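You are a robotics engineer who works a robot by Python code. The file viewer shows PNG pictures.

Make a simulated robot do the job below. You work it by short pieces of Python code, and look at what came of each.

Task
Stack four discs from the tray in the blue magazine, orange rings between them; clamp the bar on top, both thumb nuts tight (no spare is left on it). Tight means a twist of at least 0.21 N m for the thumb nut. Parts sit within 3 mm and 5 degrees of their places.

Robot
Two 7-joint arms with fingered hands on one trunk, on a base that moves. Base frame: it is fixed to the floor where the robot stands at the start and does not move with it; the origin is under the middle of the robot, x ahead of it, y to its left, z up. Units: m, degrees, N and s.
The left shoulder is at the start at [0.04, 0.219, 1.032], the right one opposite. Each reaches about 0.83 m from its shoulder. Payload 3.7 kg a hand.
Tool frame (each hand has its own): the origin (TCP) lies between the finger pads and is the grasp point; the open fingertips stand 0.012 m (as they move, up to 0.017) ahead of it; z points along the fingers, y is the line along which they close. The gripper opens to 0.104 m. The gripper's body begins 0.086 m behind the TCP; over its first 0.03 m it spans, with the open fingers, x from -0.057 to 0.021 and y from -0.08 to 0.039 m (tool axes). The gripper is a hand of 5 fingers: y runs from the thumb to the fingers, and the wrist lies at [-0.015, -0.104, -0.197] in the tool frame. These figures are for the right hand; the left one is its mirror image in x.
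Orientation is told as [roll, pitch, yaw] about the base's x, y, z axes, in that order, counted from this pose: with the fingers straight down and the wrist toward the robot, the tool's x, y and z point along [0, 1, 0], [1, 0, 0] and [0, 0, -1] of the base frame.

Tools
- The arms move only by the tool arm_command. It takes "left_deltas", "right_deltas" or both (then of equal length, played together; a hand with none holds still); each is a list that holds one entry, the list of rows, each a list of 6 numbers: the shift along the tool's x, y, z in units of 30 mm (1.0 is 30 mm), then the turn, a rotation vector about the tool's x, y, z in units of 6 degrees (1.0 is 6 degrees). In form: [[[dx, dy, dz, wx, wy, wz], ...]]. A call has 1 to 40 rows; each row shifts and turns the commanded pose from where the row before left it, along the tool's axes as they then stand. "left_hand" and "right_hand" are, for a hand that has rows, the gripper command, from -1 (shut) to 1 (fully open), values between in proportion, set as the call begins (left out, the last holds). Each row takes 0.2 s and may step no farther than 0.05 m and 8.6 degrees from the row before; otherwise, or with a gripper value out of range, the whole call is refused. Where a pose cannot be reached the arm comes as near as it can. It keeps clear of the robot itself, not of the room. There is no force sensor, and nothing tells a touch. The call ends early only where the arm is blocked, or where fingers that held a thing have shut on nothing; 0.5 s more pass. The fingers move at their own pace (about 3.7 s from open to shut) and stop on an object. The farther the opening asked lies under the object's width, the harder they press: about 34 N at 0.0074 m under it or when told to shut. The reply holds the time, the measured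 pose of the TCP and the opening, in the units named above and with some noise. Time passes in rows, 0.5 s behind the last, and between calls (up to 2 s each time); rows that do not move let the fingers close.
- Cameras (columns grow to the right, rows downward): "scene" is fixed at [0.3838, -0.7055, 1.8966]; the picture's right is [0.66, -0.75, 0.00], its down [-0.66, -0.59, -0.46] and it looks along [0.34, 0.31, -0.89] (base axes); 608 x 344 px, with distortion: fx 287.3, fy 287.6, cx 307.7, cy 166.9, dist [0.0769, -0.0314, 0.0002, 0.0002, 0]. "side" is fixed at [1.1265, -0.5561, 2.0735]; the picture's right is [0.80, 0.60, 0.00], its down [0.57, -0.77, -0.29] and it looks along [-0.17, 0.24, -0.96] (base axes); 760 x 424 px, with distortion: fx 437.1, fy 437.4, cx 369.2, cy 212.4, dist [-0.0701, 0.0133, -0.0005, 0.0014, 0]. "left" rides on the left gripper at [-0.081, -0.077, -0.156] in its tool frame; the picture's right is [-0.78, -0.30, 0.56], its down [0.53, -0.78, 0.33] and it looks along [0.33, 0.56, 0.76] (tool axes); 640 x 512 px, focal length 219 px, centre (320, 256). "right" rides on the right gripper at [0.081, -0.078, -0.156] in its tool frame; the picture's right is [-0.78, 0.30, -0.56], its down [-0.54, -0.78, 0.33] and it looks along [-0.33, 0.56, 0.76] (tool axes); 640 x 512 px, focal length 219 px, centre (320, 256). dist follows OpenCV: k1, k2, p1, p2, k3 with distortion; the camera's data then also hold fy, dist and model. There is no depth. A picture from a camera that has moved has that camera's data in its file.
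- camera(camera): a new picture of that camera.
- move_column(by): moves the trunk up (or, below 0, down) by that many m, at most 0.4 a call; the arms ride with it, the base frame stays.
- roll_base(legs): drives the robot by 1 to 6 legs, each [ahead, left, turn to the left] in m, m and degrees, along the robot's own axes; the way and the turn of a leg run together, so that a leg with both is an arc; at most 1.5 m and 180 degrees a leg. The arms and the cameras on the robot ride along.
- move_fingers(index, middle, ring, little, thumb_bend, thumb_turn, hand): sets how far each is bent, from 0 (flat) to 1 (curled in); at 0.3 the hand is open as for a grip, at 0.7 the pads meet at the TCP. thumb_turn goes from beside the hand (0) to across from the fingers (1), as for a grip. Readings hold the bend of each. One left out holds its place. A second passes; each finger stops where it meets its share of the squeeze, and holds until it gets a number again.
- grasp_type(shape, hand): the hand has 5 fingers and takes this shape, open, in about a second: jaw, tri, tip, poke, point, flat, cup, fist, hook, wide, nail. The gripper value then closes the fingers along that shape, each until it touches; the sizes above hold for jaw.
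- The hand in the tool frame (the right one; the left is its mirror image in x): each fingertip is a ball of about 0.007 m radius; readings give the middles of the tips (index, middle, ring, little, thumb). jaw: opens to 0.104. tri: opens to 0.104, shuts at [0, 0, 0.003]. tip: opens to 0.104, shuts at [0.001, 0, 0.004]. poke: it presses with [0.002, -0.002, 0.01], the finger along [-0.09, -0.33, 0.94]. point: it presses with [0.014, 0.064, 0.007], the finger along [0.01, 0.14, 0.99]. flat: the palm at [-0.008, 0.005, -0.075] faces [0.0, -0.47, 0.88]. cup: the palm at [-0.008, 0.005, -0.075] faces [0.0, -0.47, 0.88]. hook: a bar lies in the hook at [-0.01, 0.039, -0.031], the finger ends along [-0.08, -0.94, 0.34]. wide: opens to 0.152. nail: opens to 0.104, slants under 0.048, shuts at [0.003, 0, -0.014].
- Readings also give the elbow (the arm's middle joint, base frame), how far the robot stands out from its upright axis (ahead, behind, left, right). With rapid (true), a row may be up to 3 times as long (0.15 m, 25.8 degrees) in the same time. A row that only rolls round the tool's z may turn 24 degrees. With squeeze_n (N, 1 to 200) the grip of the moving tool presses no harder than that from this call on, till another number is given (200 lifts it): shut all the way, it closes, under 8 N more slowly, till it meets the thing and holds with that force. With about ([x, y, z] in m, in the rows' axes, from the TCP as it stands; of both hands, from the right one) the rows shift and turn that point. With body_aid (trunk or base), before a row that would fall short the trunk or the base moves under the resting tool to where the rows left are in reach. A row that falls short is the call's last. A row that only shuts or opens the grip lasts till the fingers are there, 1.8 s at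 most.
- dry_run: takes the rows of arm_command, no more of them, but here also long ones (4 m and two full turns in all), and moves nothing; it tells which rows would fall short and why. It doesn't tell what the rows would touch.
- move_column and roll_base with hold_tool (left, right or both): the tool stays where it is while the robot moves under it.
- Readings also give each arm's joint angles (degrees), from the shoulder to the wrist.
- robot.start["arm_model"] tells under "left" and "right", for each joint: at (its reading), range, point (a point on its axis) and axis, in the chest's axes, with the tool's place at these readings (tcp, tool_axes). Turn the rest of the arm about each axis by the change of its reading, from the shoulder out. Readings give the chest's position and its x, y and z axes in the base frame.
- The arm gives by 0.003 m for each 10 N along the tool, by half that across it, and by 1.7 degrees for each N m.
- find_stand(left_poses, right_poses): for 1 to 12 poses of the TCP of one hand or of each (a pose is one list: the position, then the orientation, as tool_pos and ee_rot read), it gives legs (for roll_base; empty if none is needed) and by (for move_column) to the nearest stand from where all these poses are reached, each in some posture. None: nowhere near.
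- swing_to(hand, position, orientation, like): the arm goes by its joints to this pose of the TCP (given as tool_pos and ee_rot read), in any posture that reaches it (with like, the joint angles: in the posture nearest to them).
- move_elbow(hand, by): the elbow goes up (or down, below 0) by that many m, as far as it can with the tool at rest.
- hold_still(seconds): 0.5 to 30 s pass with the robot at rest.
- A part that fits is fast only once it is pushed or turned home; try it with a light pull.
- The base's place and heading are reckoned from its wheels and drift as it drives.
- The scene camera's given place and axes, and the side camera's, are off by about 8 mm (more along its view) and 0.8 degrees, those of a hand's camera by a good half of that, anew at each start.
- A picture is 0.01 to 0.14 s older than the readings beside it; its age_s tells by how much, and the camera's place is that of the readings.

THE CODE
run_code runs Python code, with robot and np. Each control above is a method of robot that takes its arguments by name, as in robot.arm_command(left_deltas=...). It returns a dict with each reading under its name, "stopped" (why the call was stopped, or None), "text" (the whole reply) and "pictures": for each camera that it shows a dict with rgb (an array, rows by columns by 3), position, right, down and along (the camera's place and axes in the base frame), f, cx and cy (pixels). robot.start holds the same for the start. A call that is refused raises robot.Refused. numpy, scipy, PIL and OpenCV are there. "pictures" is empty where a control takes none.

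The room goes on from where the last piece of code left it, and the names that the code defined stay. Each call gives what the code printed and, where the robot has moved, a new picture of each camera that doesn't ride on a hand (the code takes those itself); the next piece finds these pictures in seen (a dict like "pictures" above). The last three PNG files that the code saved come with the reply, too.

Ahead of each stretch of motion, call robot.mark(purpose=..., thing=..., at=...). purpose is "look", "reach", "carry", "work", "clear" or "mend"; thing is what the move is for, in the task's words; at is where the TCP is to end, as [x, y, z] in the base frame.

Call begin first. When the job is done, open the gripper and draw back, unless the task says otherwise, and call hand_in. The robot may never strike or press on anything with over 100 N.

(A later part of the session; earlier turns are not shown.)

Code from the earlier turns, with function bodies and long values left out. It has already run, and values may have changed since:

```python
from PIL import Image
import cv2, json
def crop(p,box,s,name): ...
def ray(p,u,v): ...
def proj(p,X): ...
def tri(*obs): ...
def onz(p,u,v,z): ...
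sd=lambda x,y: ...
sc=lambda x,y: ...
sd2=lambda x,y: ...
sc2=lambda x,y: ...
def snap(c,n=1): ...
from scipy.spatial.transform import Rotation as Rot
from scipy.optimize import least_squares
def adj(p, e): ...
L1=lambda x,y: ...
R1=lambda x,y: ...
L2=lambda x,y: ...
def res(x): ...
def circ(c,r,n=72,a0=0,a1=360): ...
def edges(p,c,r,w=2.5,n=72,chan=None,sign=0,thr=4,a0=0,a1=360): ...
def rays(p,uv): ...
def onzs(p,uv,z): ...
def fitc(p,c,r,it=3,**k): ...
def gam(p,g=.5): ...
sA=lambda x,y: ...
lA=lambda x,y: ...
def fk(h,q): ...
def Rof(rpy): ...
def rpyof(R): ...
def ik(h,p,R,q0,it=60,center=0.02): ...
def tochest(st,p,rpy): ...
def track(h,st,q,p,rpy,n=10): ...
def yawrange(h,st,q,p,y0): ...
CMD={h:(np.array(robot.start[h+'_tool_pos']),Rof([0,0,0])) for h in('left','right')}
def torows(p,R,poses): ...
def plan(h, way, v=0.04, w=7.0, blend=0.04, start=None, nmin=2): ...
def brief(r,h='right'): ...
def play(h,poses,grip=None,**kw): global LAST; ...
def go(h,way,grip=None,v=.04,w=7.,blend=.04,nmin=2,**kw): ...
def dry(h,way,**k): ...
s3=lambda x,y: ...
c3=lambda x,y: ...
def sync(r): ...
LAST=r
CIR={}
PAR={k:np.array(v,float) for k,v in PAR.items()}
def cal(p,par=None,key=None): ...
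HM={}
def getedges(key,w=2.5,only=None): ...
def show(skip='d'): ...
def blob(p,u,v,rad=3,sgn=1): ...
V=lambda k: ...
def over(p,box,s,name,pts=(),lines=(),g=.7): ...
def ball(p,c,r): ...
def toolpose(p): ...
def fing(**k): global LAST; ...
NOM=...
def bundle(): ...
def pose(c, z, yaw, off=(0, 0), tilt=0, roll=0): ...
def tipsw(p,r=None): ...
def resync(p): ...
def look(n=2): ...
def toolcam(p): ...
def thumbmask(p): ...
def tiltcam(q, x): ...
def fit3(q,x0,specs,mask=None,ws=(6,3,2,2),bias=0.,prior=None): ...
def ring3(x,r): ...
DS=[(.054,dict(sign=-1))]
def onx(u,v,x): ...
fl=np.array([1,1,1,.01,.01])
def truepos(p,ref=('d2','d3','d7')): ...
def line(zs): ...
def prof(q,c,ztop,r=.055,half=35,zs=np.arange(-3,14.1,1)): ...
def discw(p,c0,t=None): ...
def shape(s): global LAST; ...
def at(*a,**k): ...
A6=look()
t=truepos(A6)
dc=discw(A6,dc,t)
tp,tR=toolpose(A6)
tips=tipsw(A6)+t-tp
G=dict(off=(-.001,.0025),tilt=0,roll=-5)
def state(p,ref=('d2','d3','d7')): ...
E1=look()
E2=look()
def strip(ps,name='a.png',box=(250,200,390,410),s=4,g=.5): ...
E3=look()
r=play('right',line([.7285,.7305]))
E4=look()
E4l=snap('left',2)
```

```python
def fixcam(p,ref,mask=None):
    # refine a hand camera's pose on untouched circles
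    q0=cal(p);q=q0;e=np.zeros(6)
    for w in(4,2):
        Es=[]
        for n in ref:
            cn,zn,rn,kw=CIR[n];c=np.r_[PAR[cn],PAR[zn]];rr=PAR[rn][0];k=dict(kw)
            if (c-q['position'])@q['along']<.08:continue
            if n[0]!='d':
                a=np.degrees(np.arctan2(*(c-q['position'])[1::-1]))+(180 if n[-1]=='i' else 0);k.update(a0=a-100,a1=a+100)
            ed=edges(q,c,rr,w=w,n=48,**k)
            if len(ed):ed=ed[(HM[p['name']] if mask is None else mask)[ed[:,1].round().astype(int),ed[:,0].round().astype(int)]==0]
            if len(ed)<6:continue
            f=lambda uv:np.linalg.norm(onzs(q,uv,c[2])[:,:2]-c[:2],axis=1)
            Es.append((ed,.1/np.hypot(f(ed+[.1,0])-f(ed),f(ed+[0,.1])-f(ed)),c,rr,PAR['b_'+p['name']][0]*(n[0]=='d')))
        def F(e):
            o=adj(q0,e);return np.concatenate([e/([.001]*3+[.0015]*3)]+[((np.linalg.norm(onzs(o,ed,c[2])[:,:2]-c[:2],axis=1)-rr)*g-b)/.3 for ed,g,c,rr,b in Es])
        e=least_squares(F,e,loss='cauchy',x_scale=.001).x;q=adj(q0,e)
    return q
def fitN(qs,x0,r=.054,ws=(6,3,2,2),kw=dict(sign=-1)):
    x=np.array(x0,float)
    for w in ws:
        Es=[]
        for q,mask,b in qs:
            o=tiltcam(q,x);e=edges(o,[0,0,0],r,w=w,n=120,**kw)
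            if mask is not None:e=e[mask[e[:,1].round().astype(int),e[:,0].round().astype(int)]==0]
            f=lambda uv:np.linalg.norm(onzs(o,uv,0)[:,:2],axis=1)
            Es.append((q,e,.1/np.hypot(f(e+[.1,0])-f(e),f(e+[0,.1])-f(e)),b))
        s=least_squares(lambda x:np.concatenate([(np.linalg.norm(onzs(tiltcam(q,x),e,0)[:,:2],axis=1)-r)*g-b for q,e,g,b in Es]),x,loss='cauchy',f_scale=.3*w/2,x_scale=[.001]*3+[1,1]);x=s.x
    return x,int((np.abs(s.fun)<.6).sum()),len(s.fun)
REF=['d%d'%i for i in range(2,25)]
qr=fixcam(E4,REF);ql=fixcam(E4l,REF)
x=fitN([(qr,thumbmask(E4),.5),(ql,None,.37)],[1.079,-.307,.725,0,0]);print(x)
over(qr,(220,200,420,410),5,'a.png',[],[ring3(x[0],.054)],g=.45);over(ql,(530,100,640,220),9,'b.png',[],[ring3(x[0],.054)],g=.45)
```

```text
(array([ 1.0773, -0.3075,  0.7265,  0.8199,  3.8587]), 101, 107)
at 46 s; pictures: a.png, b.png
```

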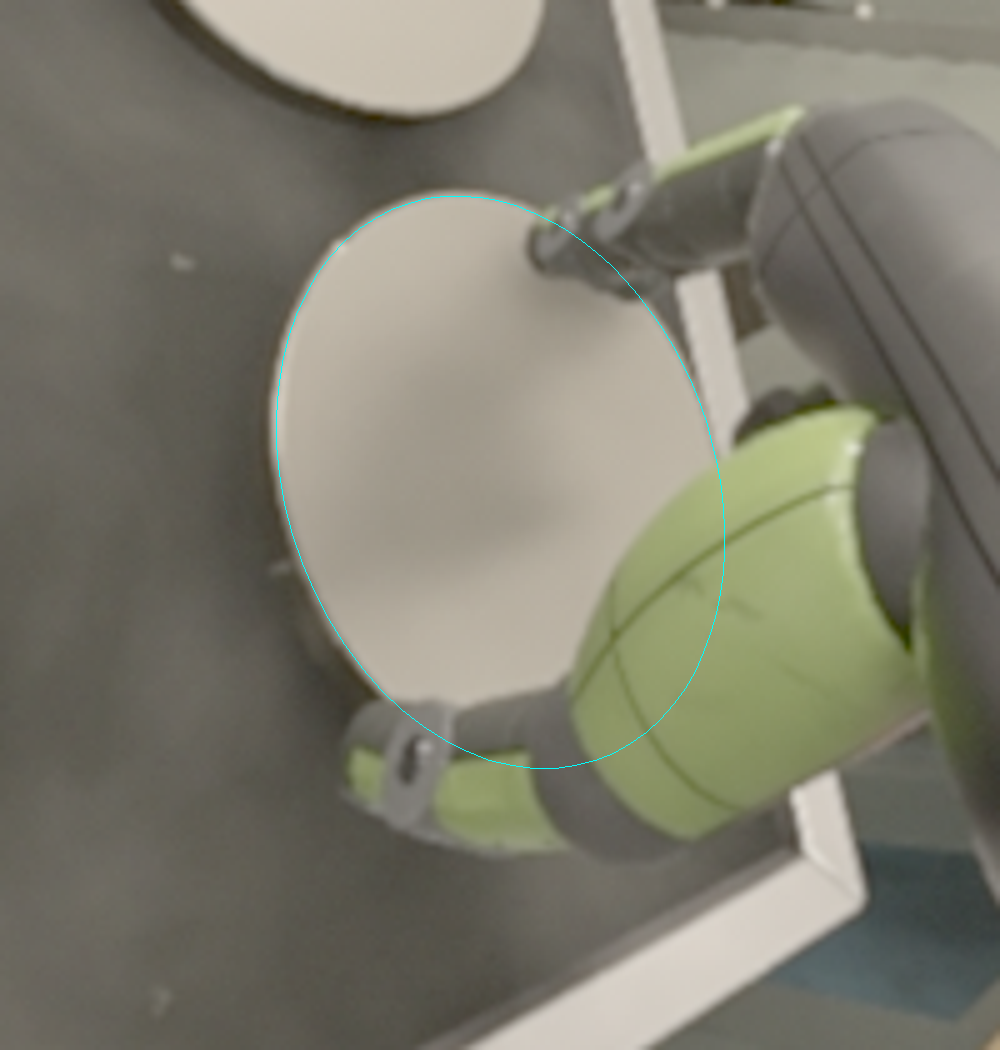

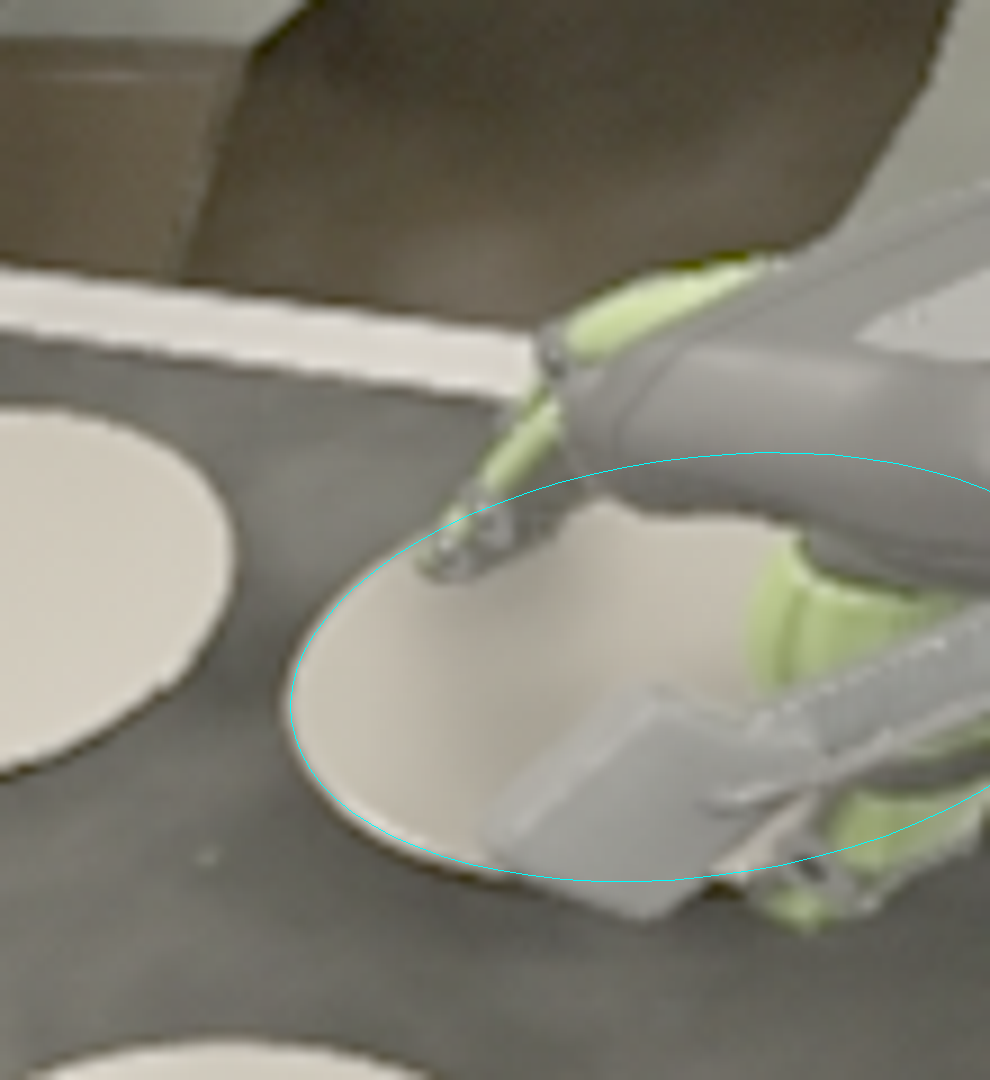

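```python
robot.mark(purpose='mend',thing='first disc, gripped anew with thumb and middle finger',at=[1.071,-.299,.722])
r=fing(index=.19,middle=.2,thumb_bend=.32)
F1=look();t=truepos(F1);dc=discw(F1,[1.0773,-.3075],t);tp,tR=toolpose(F1);tips=tipsw(F1)+t-tp;print(dc,tR.T@(dc-t),np.linalg.norm((tips-dc)[[0,1,4],:2],axis=1),tips[[0,1,4],2])
strip([F1],box=(220,190,420,410))
```

```text
t 46.9 stop None pos [1.0678, -0.2957, 0.73] rot [-5.1, 0.0, -28.1] err mm [-1.3  0.7 -0.5] w 0.1125 q [69.2, 12.7, -104.3, 89.7, 32.3, -83.5, 103.1] chest z 1.1427
 bend [0.21, 0.2, 1.0, 1.0, 0.35, 0.96] tips [[0.0062, 0.0701, -0.0029], [-0.0117, 0.0758, 0.0002], [-0.0247, -0.0041, -0.0639], [-0.0355, -0.0065, -0.0705], [-0.0038, -0.0558, 0.0011]]
cam tcp [ 1.0672 -0.2967  0.7304] d mm [-1.8 -0.3 -0.1] deg [-0.1   0.17 -0.12]
true tcp [ 1.0684 -0.2961  0.7304] vs cmd mm [-0.6  0.2 -0.1]
[ 1.0749 -0.3068  0.7239] [-0.0058  0.0107  0.007 ] [0.0607 0.0653 0.0666] [0.7326 0.7311 0.7297]
at 47 s; pictures: scene, side, a.png
```

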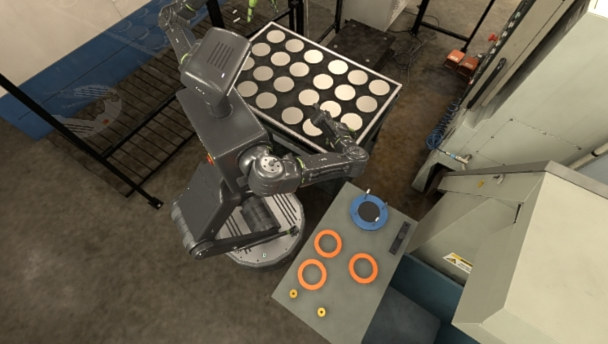

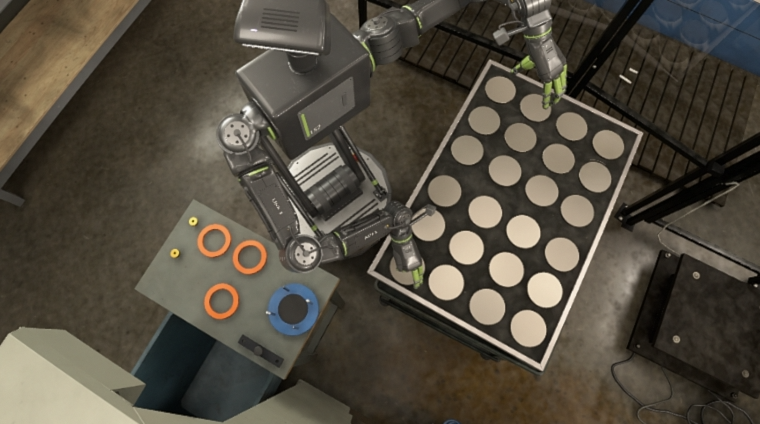

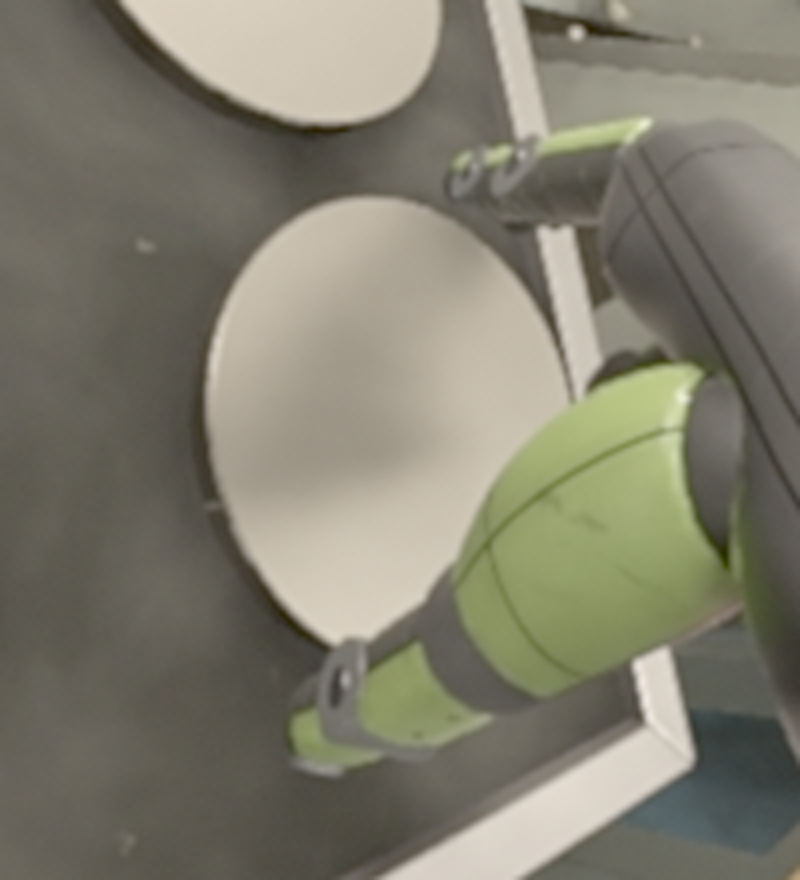

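```python
G=dict(off=(-.0058,.009),tilt=0.1,roll=0)
r=play('right',[at(dc,z,-28,G['off'],.1,ro) for z,ro in((.729,-3.5),(.726,-1.5),(.7235,0),(.722,0),(.7215,0))],squeeze_n=28);print(r['right_bend'],r['right_fingertips'])
F2=look();state(F2)
r=fing(middle=.42,thumb_bend=.40)
F3=look();state(F3)
strip([F2,F3],box=(240,190,400,410))
```

```text
t 48.4 stop None pos [1.0681, -0.2959, 0.7222] rot [0.0, 0.0, -28.1] err mm [-1.6  1.5  0.7] w 0.1127 q [67.4, 15.7, -103.8, 91.5, 29.1, -79.0, 105.7] chest z 1.1427
[0.21, 0.2, 1.0, 1.0, 0.03, 0.97] [[0.0062, 0.0701, -0.0029], [-0.0117, 0.0758, 0.0002], [-0.0247, -0.0041, -0.0639], [-0.0355, -0.0065, -0.0705], [0.0038, -0.0575, 0.0013]]
cam tcp [ 1.0689 -0.2968  0.722 ] d mm [-0.7  0.7  0.5] deg [ 0.01  0.04 -0.11]
true tcp [ 1.0692 -0.2968  0.7216] vs cmd mm [-0.5  0.7  0.1]
disc [ 1.0747 -0.3068  0.7239] in hand [-0.0062  0.0096 -0.0023] tip dist [0.0617 0.0664 0.0679] tip z [0.7244 0.7212 0.7205]
t 49.7 stop None pos [1.0712, -0.2978, 0.7231] rot [-0.1, -0.6, -28.2] err mm [ 1.5 -0.4  1.6] w 0.1139 q [67.6, 15.7, -103.9, 91.4, 28.6, -79.1, 105.9] chest z 1.1427
 bend [0.21, 0.26, 1.0, 1.0, 0.3, 0.88] tips [[0.0062, 0.0701, -0.0029], [-0.0111, 0.0666, 0.0035], [-0.0247, -0.0041, -0.0639], [-0.0355, -0.0065, -0.0705], [0.0008, -0.0586, 0.0012]]
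cam tcp [ 1.0714 -0.2983  0.7245] d mm [ 1.8 -0.9  3. ] deg [-0.39 -0.45 -0.05]
true tcp [ 1.072  -0.2985  0.723 ] vs cmd mm [ 2.3 -1.1  1.5]
disc [ 1.0754 -0.3072  0.7235] in hand [-0.006   0.007  -0.0004] tip dist [0.0642 0.0598 0.066 ] tip z [0.7265 0.7201 0.7213]
at 50 s; pictures: scene, side, a.png
```

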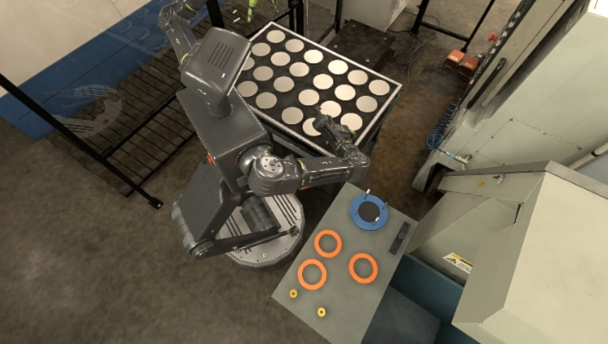

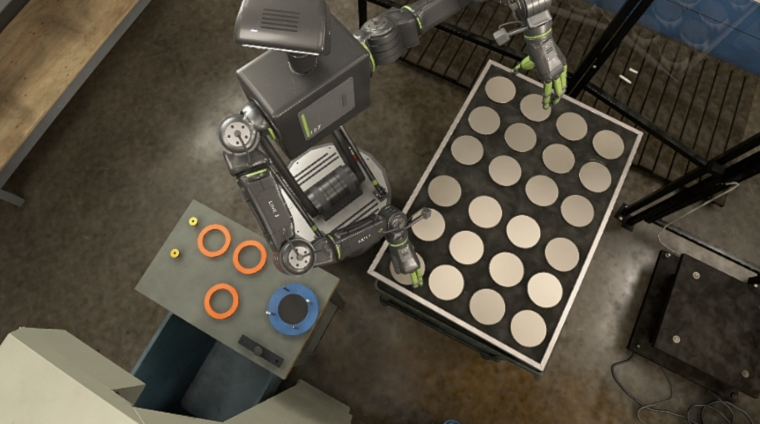

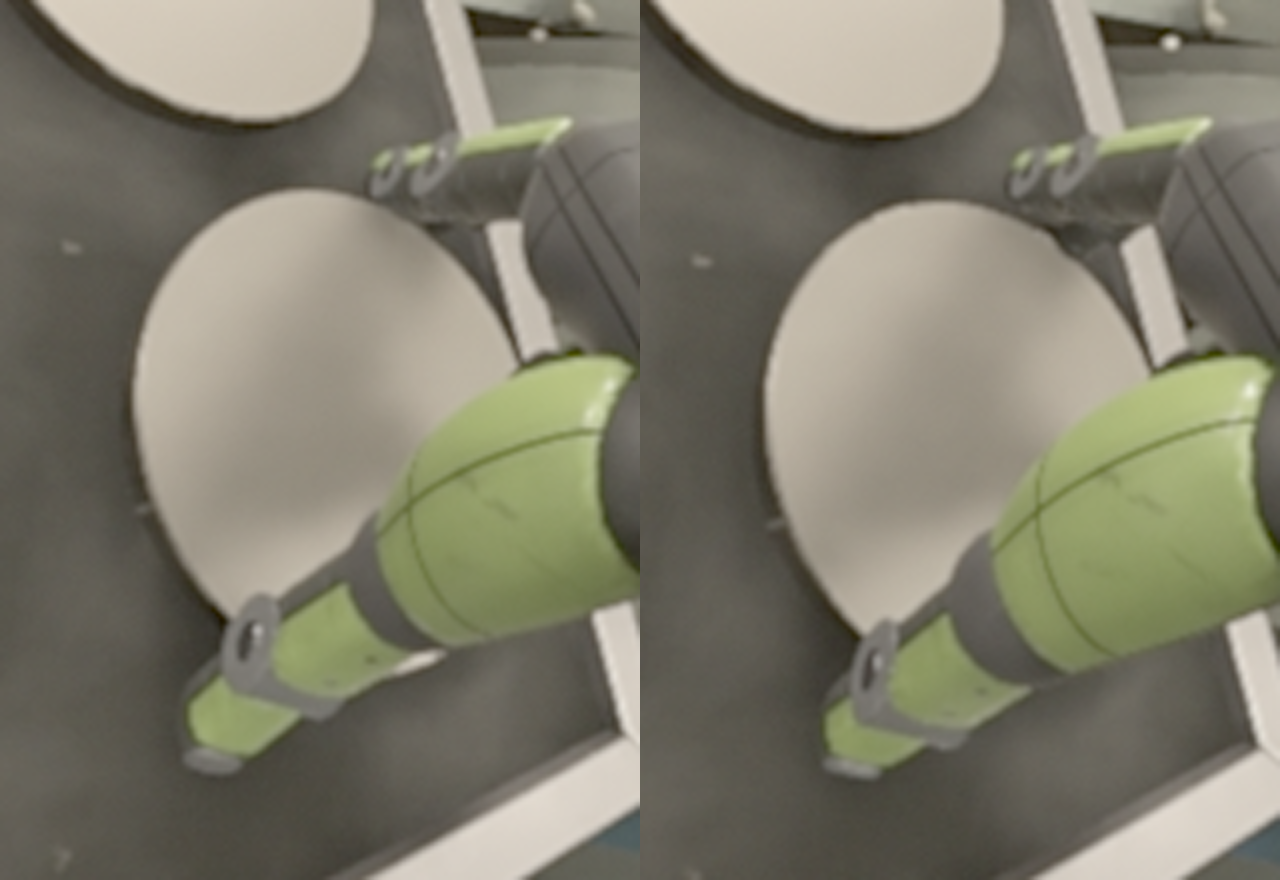

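```python
r=play('right',[at(dc,.7228,-28,(-.0058,.009),.5,0)]);print(r['right_bend'],r['right_fingertips'])
F4=look();state(F4)
strip([F3,F4],box=(240,190,400,410))
```

```text
t 50.2 stop None pos [1.0703, -0.2976, 0.7233] rot [-0.1, -0.6, -28.2] err mm [ 0.6 -0.2  0.5] w 0.1129 q [67.6, 15.7, -103.9, 91.6, 28.6, -79.2, 105.9] chest z 1.1427
[0.21, 0.26, 1.0, 1.0, 0.33, 0.86] [[0.0062, 0.0701, -0.0029], [-0.0107, 0.0649, 0.0035], [-0.0247, -0.0041, -0.0639], [-0.0355, -0.0065, -0.0705], [0.0012, -0.0565, 0.0011]]
cam tcp [ 1.0697 -0.2971  0.7233] d mm [0.  0.3 0.5] deg [-0.47 -0.77 -0.09]
true tcp [ 1.0712 -0.2983  0.723 ] vs cmd mm [ 1.5 -0.9  0.2]
disc [ 1.073  -0.3057  0.7241] in hand [-0.0057  0.0052 -0.001 ] tip dist [0.066 0.06  0.062] tip z [0.7264 0.72   0.7216]
at 50 s; pictures: scene, side, a.png
```

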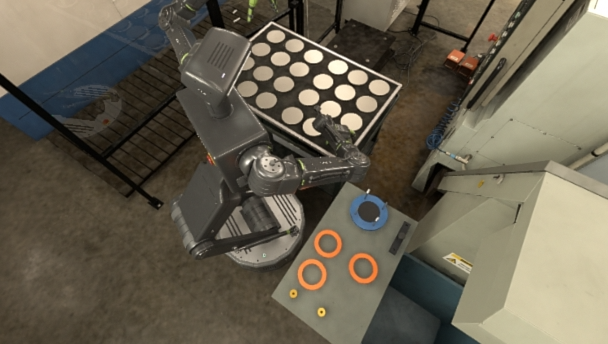

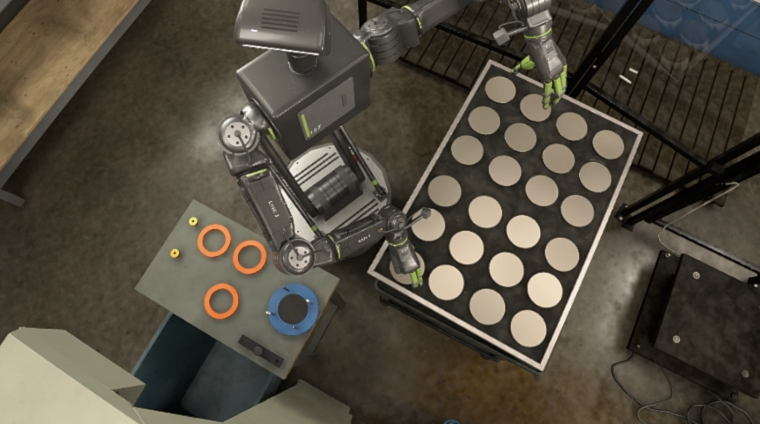

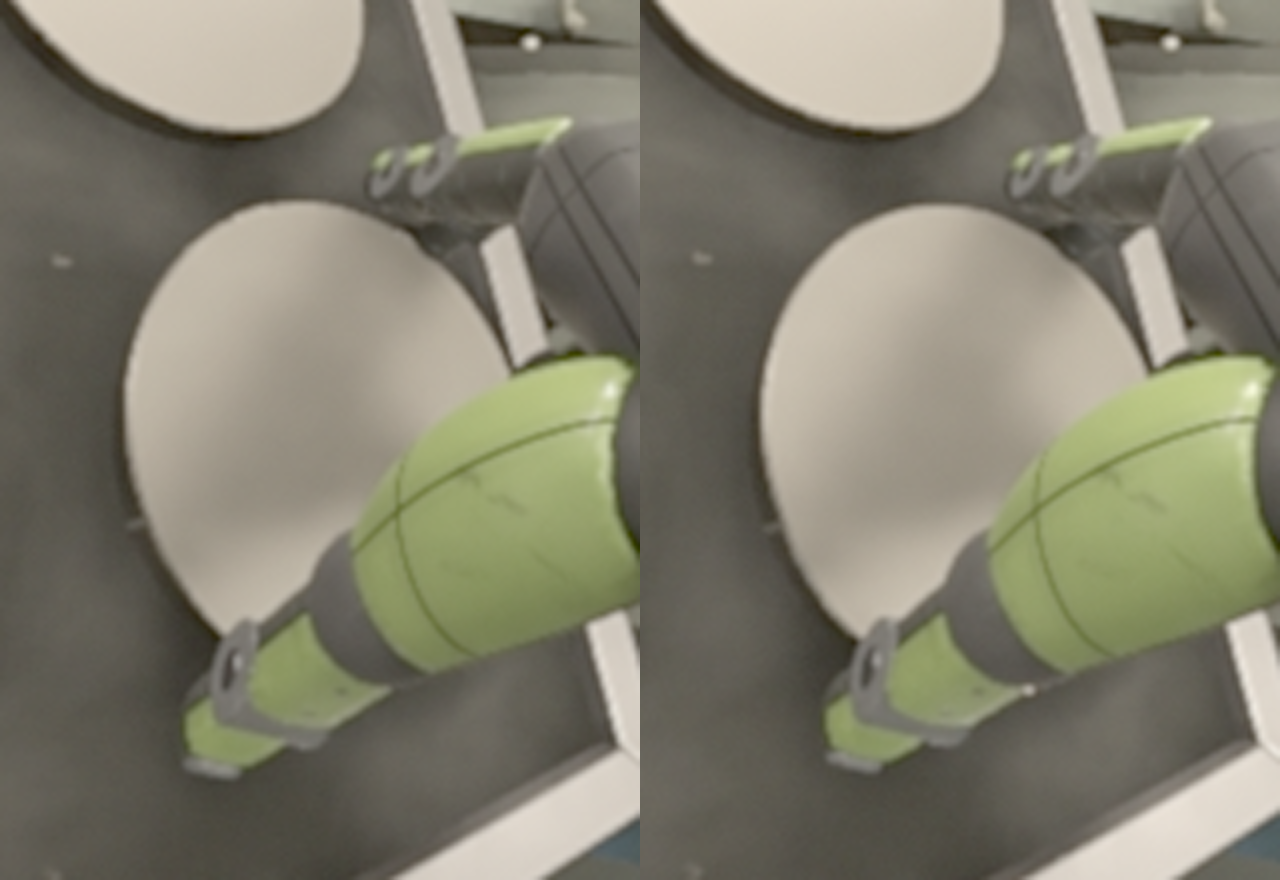

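```python
r=play('right',[at(np.array([1.0749,-.3068]),.7235,-28,(-.0058,.009),.9,0)])
r=fing(thumb_bend=.42,thumb_turn=.97)
F5=look();state(F5)
strip([F4,F5],box=(240,190,400,410))
```

```text
t 50.6 stop None pos [1.07, -0.2975, 0.7235] rot [-0.1, 0.3, -28.2] err mm [ 0.3 -0.   0. ] w 0.113 q [67.7, 15.8, -103.5, 91.5, 29.6, -79.2, 105.2] chest z 1.1427
t 51.9 stop None pos [1.0652, -0.2966, 0.7236] rot [-0.4, 1.0, -27.9] err mm [-4.5  0.9  0.1] w 0.1034 q [67.7, 15.9, -103.5, 91.7, 30.2, -79.0, 104.9] chest z 1.1422
 bend [0.19, 0.23, 1.0, 1.0, 0.51, 0.94] tips [[0.0078, 0.0732, -0.0038], [-0.0119, 0.0709, 0.0016], [-0.0247, -0.0041, -0.0639], [-0.0355, -0.0065, -0.0705], [0.0087, -0.0455, 0.0032]]
cam tcp [ 1.066  -0.2965  0.7238] d mm [-3.6  1.   0.3] deg [-0.27  0.26  0.29]
true tcp [ 1.0663 -0.2973  0.723 ] vs cmd mm [-3.4  0.2 -0.5]
disc [ 1.0764 -0.3061  0.7233] in hand [-0.0031  0.0131 -0.0005] tip dist [0.0611 0.0584 0.0598] tip z [0.7255 0.7202 0.7205]
at 52 s; pictures: scene, side, a.png
```

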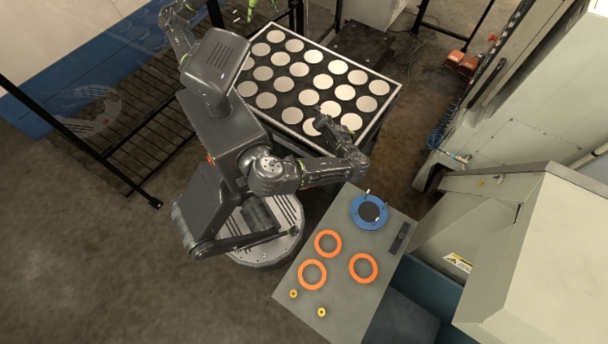

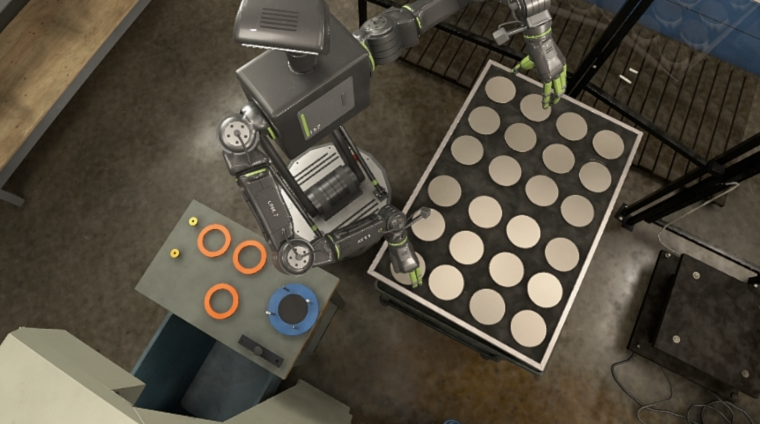

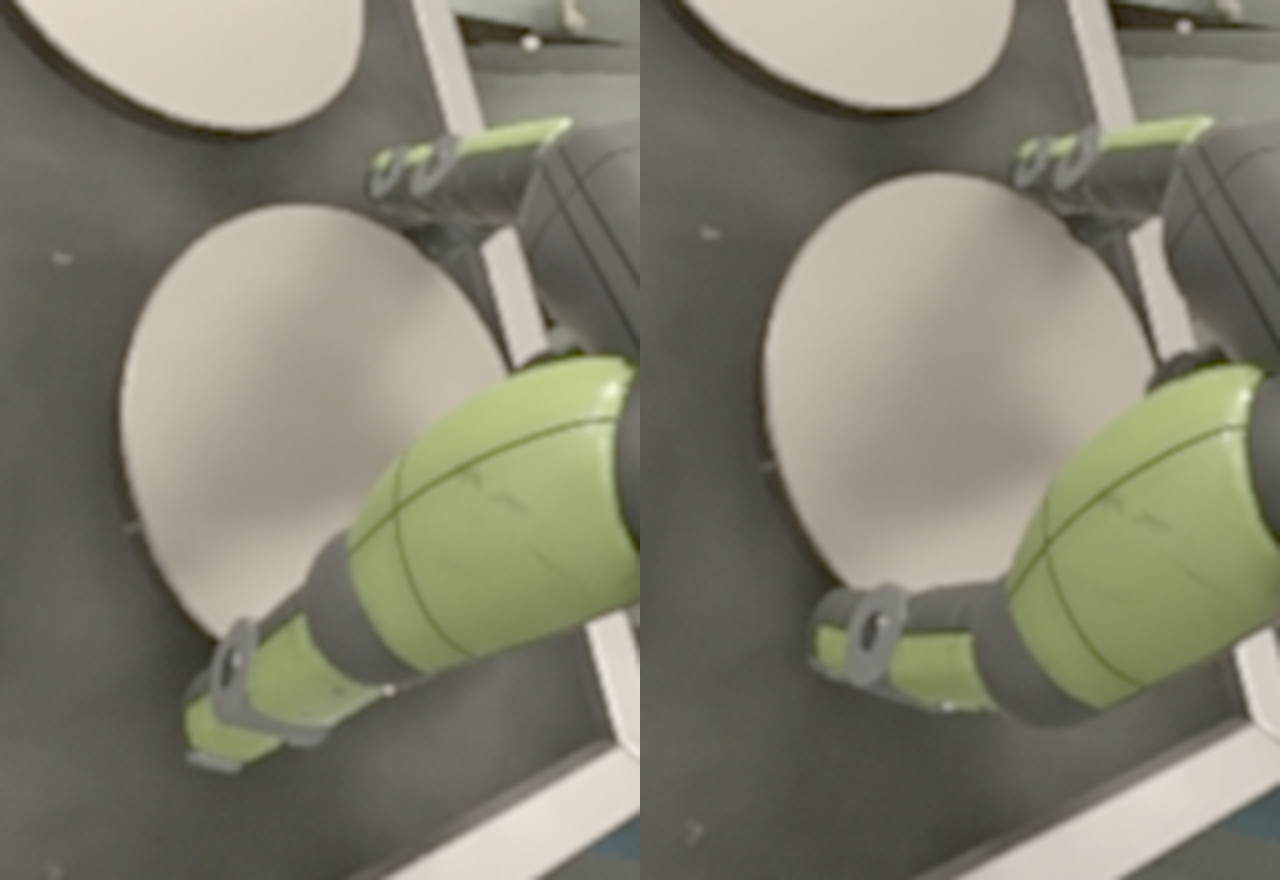

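```python
robot.mark(purpose='carry',thing='first disc to the magazine',at=[0.872,-0.621,0.745])
r=play('right',line([.7255,.728,.730,.731]));print(r['right_bend'],r['right_fingertips'])
def stereo(x0=None):
    global PR,PL
    PR=look();PL=snap('left',2);qr=fixcam(PR,REF);ql=fixcam(PL,REF)
    tp,tR=toolpose(PR);C=np.stack([qr['right'],qr['down'],qr['along']],1);tc=adj(NOM['right'],PAR['m_right']);tR=C@np.stack([tc['right'],tc['down'],tc['along']]);t=qr['position']-tR@tc['position']
    tips=t+np.array(LAST['right_fingertips'])@tR.T
    if x0 is None:x0=np.r_[(tips[1]+tips[4])/2+[0,0,.002],0,0]
    x,ni,n=fitN([(qr,thumbmask(PR),.5),(ql,None,.37)],x0,ws=(8,4,2,2));Rd=Rot.from_rotvec([x[3],x[4],0],degrees=True).as_matrix()
    rel=(tips-x[:3])@Rd
    print('tcp',t,'vs cmd',np.round((t-CMD['right'][0])*1e3,1),'disc',x,ni,n,'in hand',tR.T@(x[:3]-t),'\n tip r',np.linalg.norm(rel[[0,1,4],:2],axis=1),'tip z rel top',rel[[0,1,4],2]);return x
x=stereo();F6=PR
strip([F5,F6],box=(240,190,400,410))
```

```text
t 53.2 stop None pos [1.0712, -0.2973, 0.7357] rot [-0.1, 0.4, -28.1] err mm [1.5 0.2 4.7] w 0.0971 q [68.5, 16.1, -102.7, 92.5, 30.6, -80.0, 104.7] chest z 1.1423
[0.21, 0.3, 1.0, 1.0, 0.34, 0.99] [[0.0076, 0.0709, -0.0015], [-0.01, 0.0584, 0.0056], [-0.0247, -0.0041, -0.0639], [-0.0355, -0.0065, -0.0705], [-0.0022, -0.0405, 0.0051]]
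cam tcp [ 1.07   -0.2966  0.7357] d mm [0.3 0.8 4.7] deg [-0.32 -0.37 -0.08]
tcp [ 1.071  -0.2973  0.7341] vs cmd [1.3 0.2 3.1] disc [ 1.0738 -0.3055  0.7238 -0.3464  0.4232] 134 147 in hand [-0.0059  0.0064  0.0103] 
 tip r [0.066  0.0522 0.047 ] tip z rel top [0.0115 0.0044 0.0054]
at 53 s; pictures: scene, side, a.png
```

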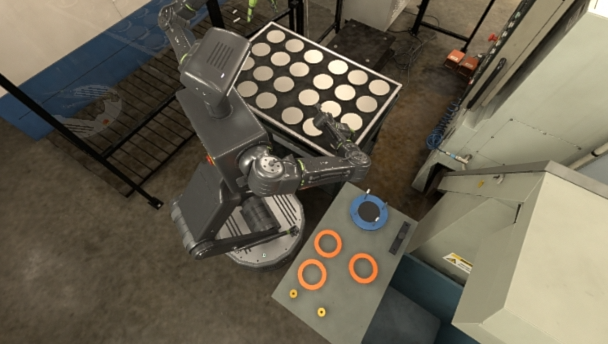

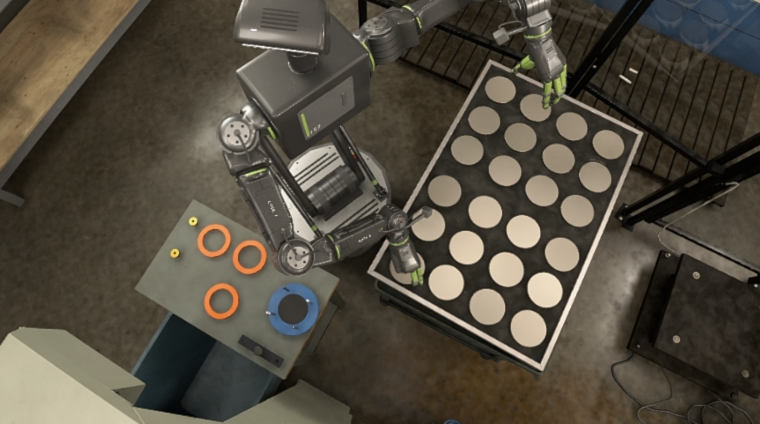

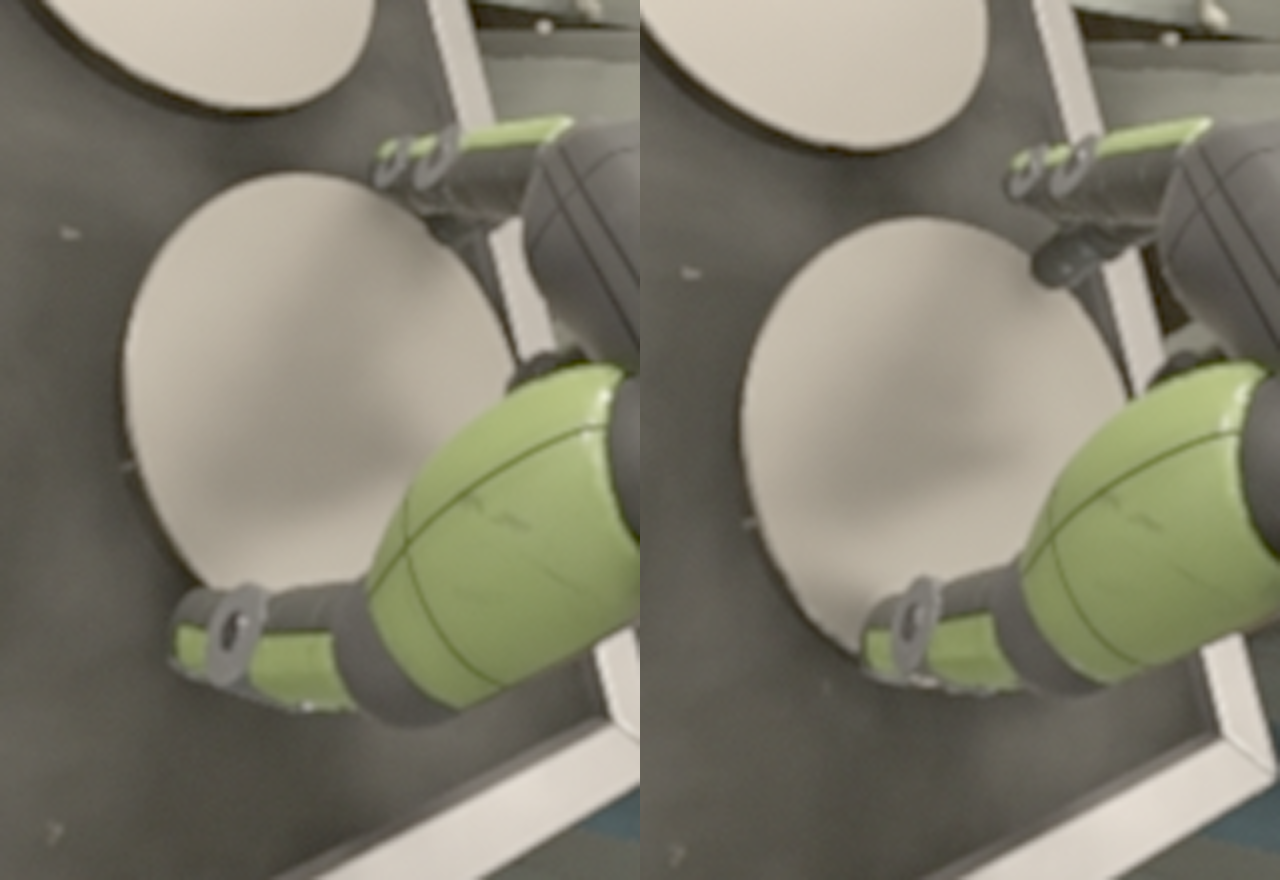

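```python
robot.mark(purpose='mend',thing='first disc, three-finger grip at full squeeze',at=[1.074,-.304,.721])
r=fing(index=.24,middle=.245,thumb_bend=.2,thumb_turn=.97)
G1=look();t=truepos(G1);dc=discw(G1,[1.0738,-.3055],t);print(dc)
G=dict(off=(-.001,-.0005),tilt=-1.1,roll=-4)
r=play('right',[at(dc,z,-28,**G) for z in(.7325,.7325,.729,.7255,.723,.7222)],squeeze_n=200);print(r['right_bend'],r['right_fingertips'])
x=stereo(np.r_[dc,0,0]);G2=PR
strip([G1,G2],box=(240,190,400,410))
```

```text
t 54.2 stop None pos [1.0693, -0.2961, 0.7314] rot [-0.2, 0.7, -28.0] err mm [-0.4  1.4  0.4] w 0.1189 q [68.2, 16.0, -102.9, 92.4, 30.6, -79.9, 104.7] chest z 1.1419
 bend [0.24, 0.24, 1.0, 1.0, 0.24, 0.94] tips [[0.0075, 0.0665, -0.0014], [-0.0103, 0.0696, 0.0015], [-0.0247, -0.0041, -0.0639], [-0.0355, -0.0065, -0.0705], [0.0045, -0.0673, -0.0011]]
cam tcp [ 1.0701 -0.2956  0.7311] d mm [0.4 1.8 0.1] deg [-0.3  -0.05  0.03]
true tcp [ 1.0695 -0.2972  0.7308] vs cmd mm [-0.2  0.3 -0.2]
[ 1.074  -0.3058  0.7236]
t 55.6 stop None pos [1.0739, -0.3051, 0.7223] rot [-4.1, -1.5, -28.1] err mm [-1.   0.1  0.1] w 0.1198 q [68.9, 13.7, -105.6, 89.3, 30.0, -81.3, 104.4] chest z 1.1409
[0.24, 0.24, 1.0, 1.0, 0.23, 0.95] [[0.0075, 0.0665, -0.0014], [-0.0103, 0.0696, 0.0015], [-0.0247, -0.0041, -0.0639], [-0.0355, -0.0065, -0.0705], [0.0053, -0.0683, -0.0013]]
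cam tcp [ 1.0748 -0.3039  0.7225] d mm [-0.1  1.3  0.3] deg [-0.15 -0.35 -0.1 ]
tcp [ 1.0747 -0.3052  0.7222] vs cmd [-0.2 -0.   0. ] disc [ 1.0739 -0.3057  0.7237 -0.6428  0.644 ] 132 136 in hand [-0.0009 -0.0004 -0.0014] 
 tip r [0.0674 0.0707 0.0681] tip z rel top [ 0.0015 -0.0003 -0.0025]
at 56 s; pictures: scene, side, a.png
```

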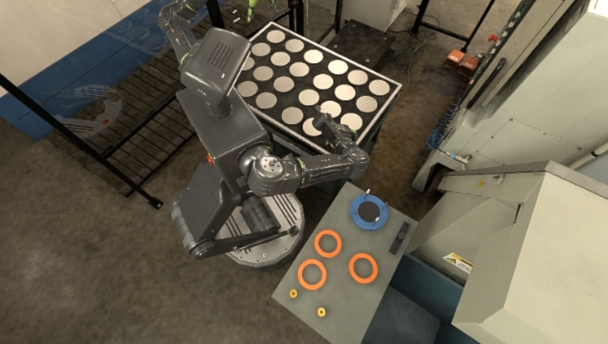

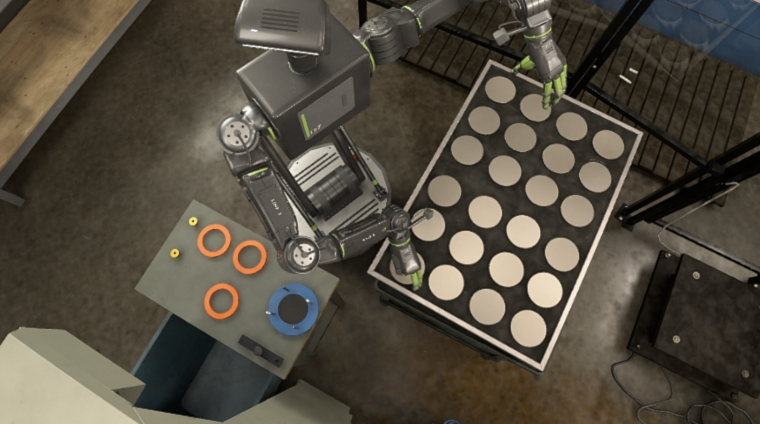

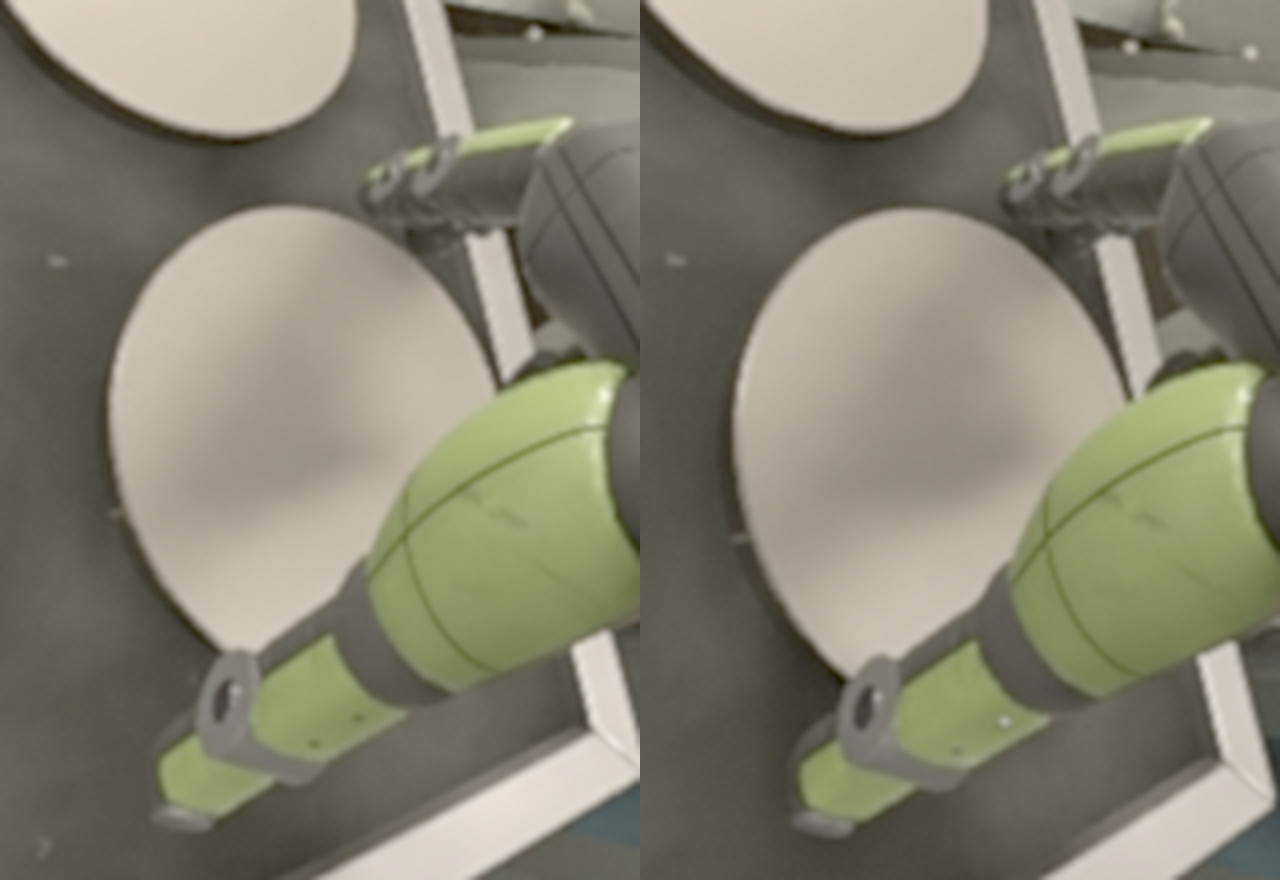

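```python
r=shape('tri')
G=dict(off=(-.001,-.0005),tilt=-.5,roll=-4.5)
r=play('right',[at(dc,z,-28,**G) for z in(.721,.7205,.7205)]);print(r['right_bend'],r['right_fingertips'])
x=stereo(np.r_[dc,0,0]);G3=PR
r=play('right',[CMD['right']]*4,grip=-1);print(r['right_bend'],r['right_fingertips'])
x=stereo(np.r_[dc,0,0]);G4=PR
strip([G3,G4],box=(240,190,400,410))
```

```text
t 56.5 stop None pos [1.0739, -0.3048, 0.7227] rot [-4.1, -1.5, -28.1] err mm [-1.   0.4  0.5] w 0.0958 q [68.9, 13.7, -105.5, 89.3, 30.1, -81.3, 104.4] chest z 1.1409
 bend [0.3, 0.29, 0.97, 0.96, 0.34, 0.97] tips [[0.009, 0.0602, 0.0013], [-0.0094, 0.0605, 0.0043], [-0.0245, -0.006, -0.0574], [-0.037, -0.0087, -0.0614], [0.0007, -0.0603, 0.0006]]
t 57.7 stop None pos [1.0742, -0.3036, 0.7232] rot [-4.5, -1.2, -27.9] err mm [-0.7  1.6  2.7] w 0.0957 q [68.9, 13.5, -105.3, 88.7, 30.5, -81.3, 103.7] chest z 1.141
[0.29, 0.3, 0.95, 0.96, 0.36, 0.96] [[0.0084, 0.0596, 0.0037], [-0.0092, 0.0585, 0.004], [-0.025, -0.007, -0.056], [-0.037, -0.0087, -0.0614], [0.0007, -0.0603, 0.0006]]
cam tcp [ 1.0739 -0.3041  0.723 ] d mm [-1.   1.   2.5] deg [-0.28 -0.68  0.  ]
tcp [ 1.0754 -0.3052  0.7225] vs cmd [ 0.5 -0.   2. ] disc [ 1.0735 -0.3052  0.7246 -0.3925  1.2653] 114 125 in hand [-0.0011 -0.0016 -0.002 ] 
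 tip r [0.0621 0.0609 0.0585] tip z rel top [-0.0039 -0.0031 -0.005 ]
t 61.6 stop None pos [1.0736, -0.3035, 0.7243] rot [-4.4, -0.9, -27.8] err mm [-1.3  1.7  3.8] w 0.098 q [69.0, 13.5, -105.1, 88.7, 31.1, -81.2, 103.3] chest z 1.141
[0.3, 0.3, 1.0, 1.0, 0.39, 0.97] [[0.0084, 0.0596, 0.0037], [-0.0092, 0.0585, 0.004], [-0.0242, -0.0072, -0.0627], [-0.036, -0.008, -0.069], [0.0002, -0.0578, 0.0013]]
cam tcp [ 1.0722 -0.3034  0.7234] d mm [-2.7  1.8  2.9] deg [-0.01 -0.18  0.11]
tcp [ 1.0743 -0.3043  0.7236] vs cmd [-0.6  0.9  3.1] disc [ 1.0736 -0.3054  0.7245 -0.5047  1.3003] 107 123 in hand [-0.0014 -0.0001 -0.0008] 
 tip r [0.0606 0.0593 0.0576] tip z rel top [-0.0033 -0.0026 -0.0038]
at 62 s; pictures: scene, side, a.png
```

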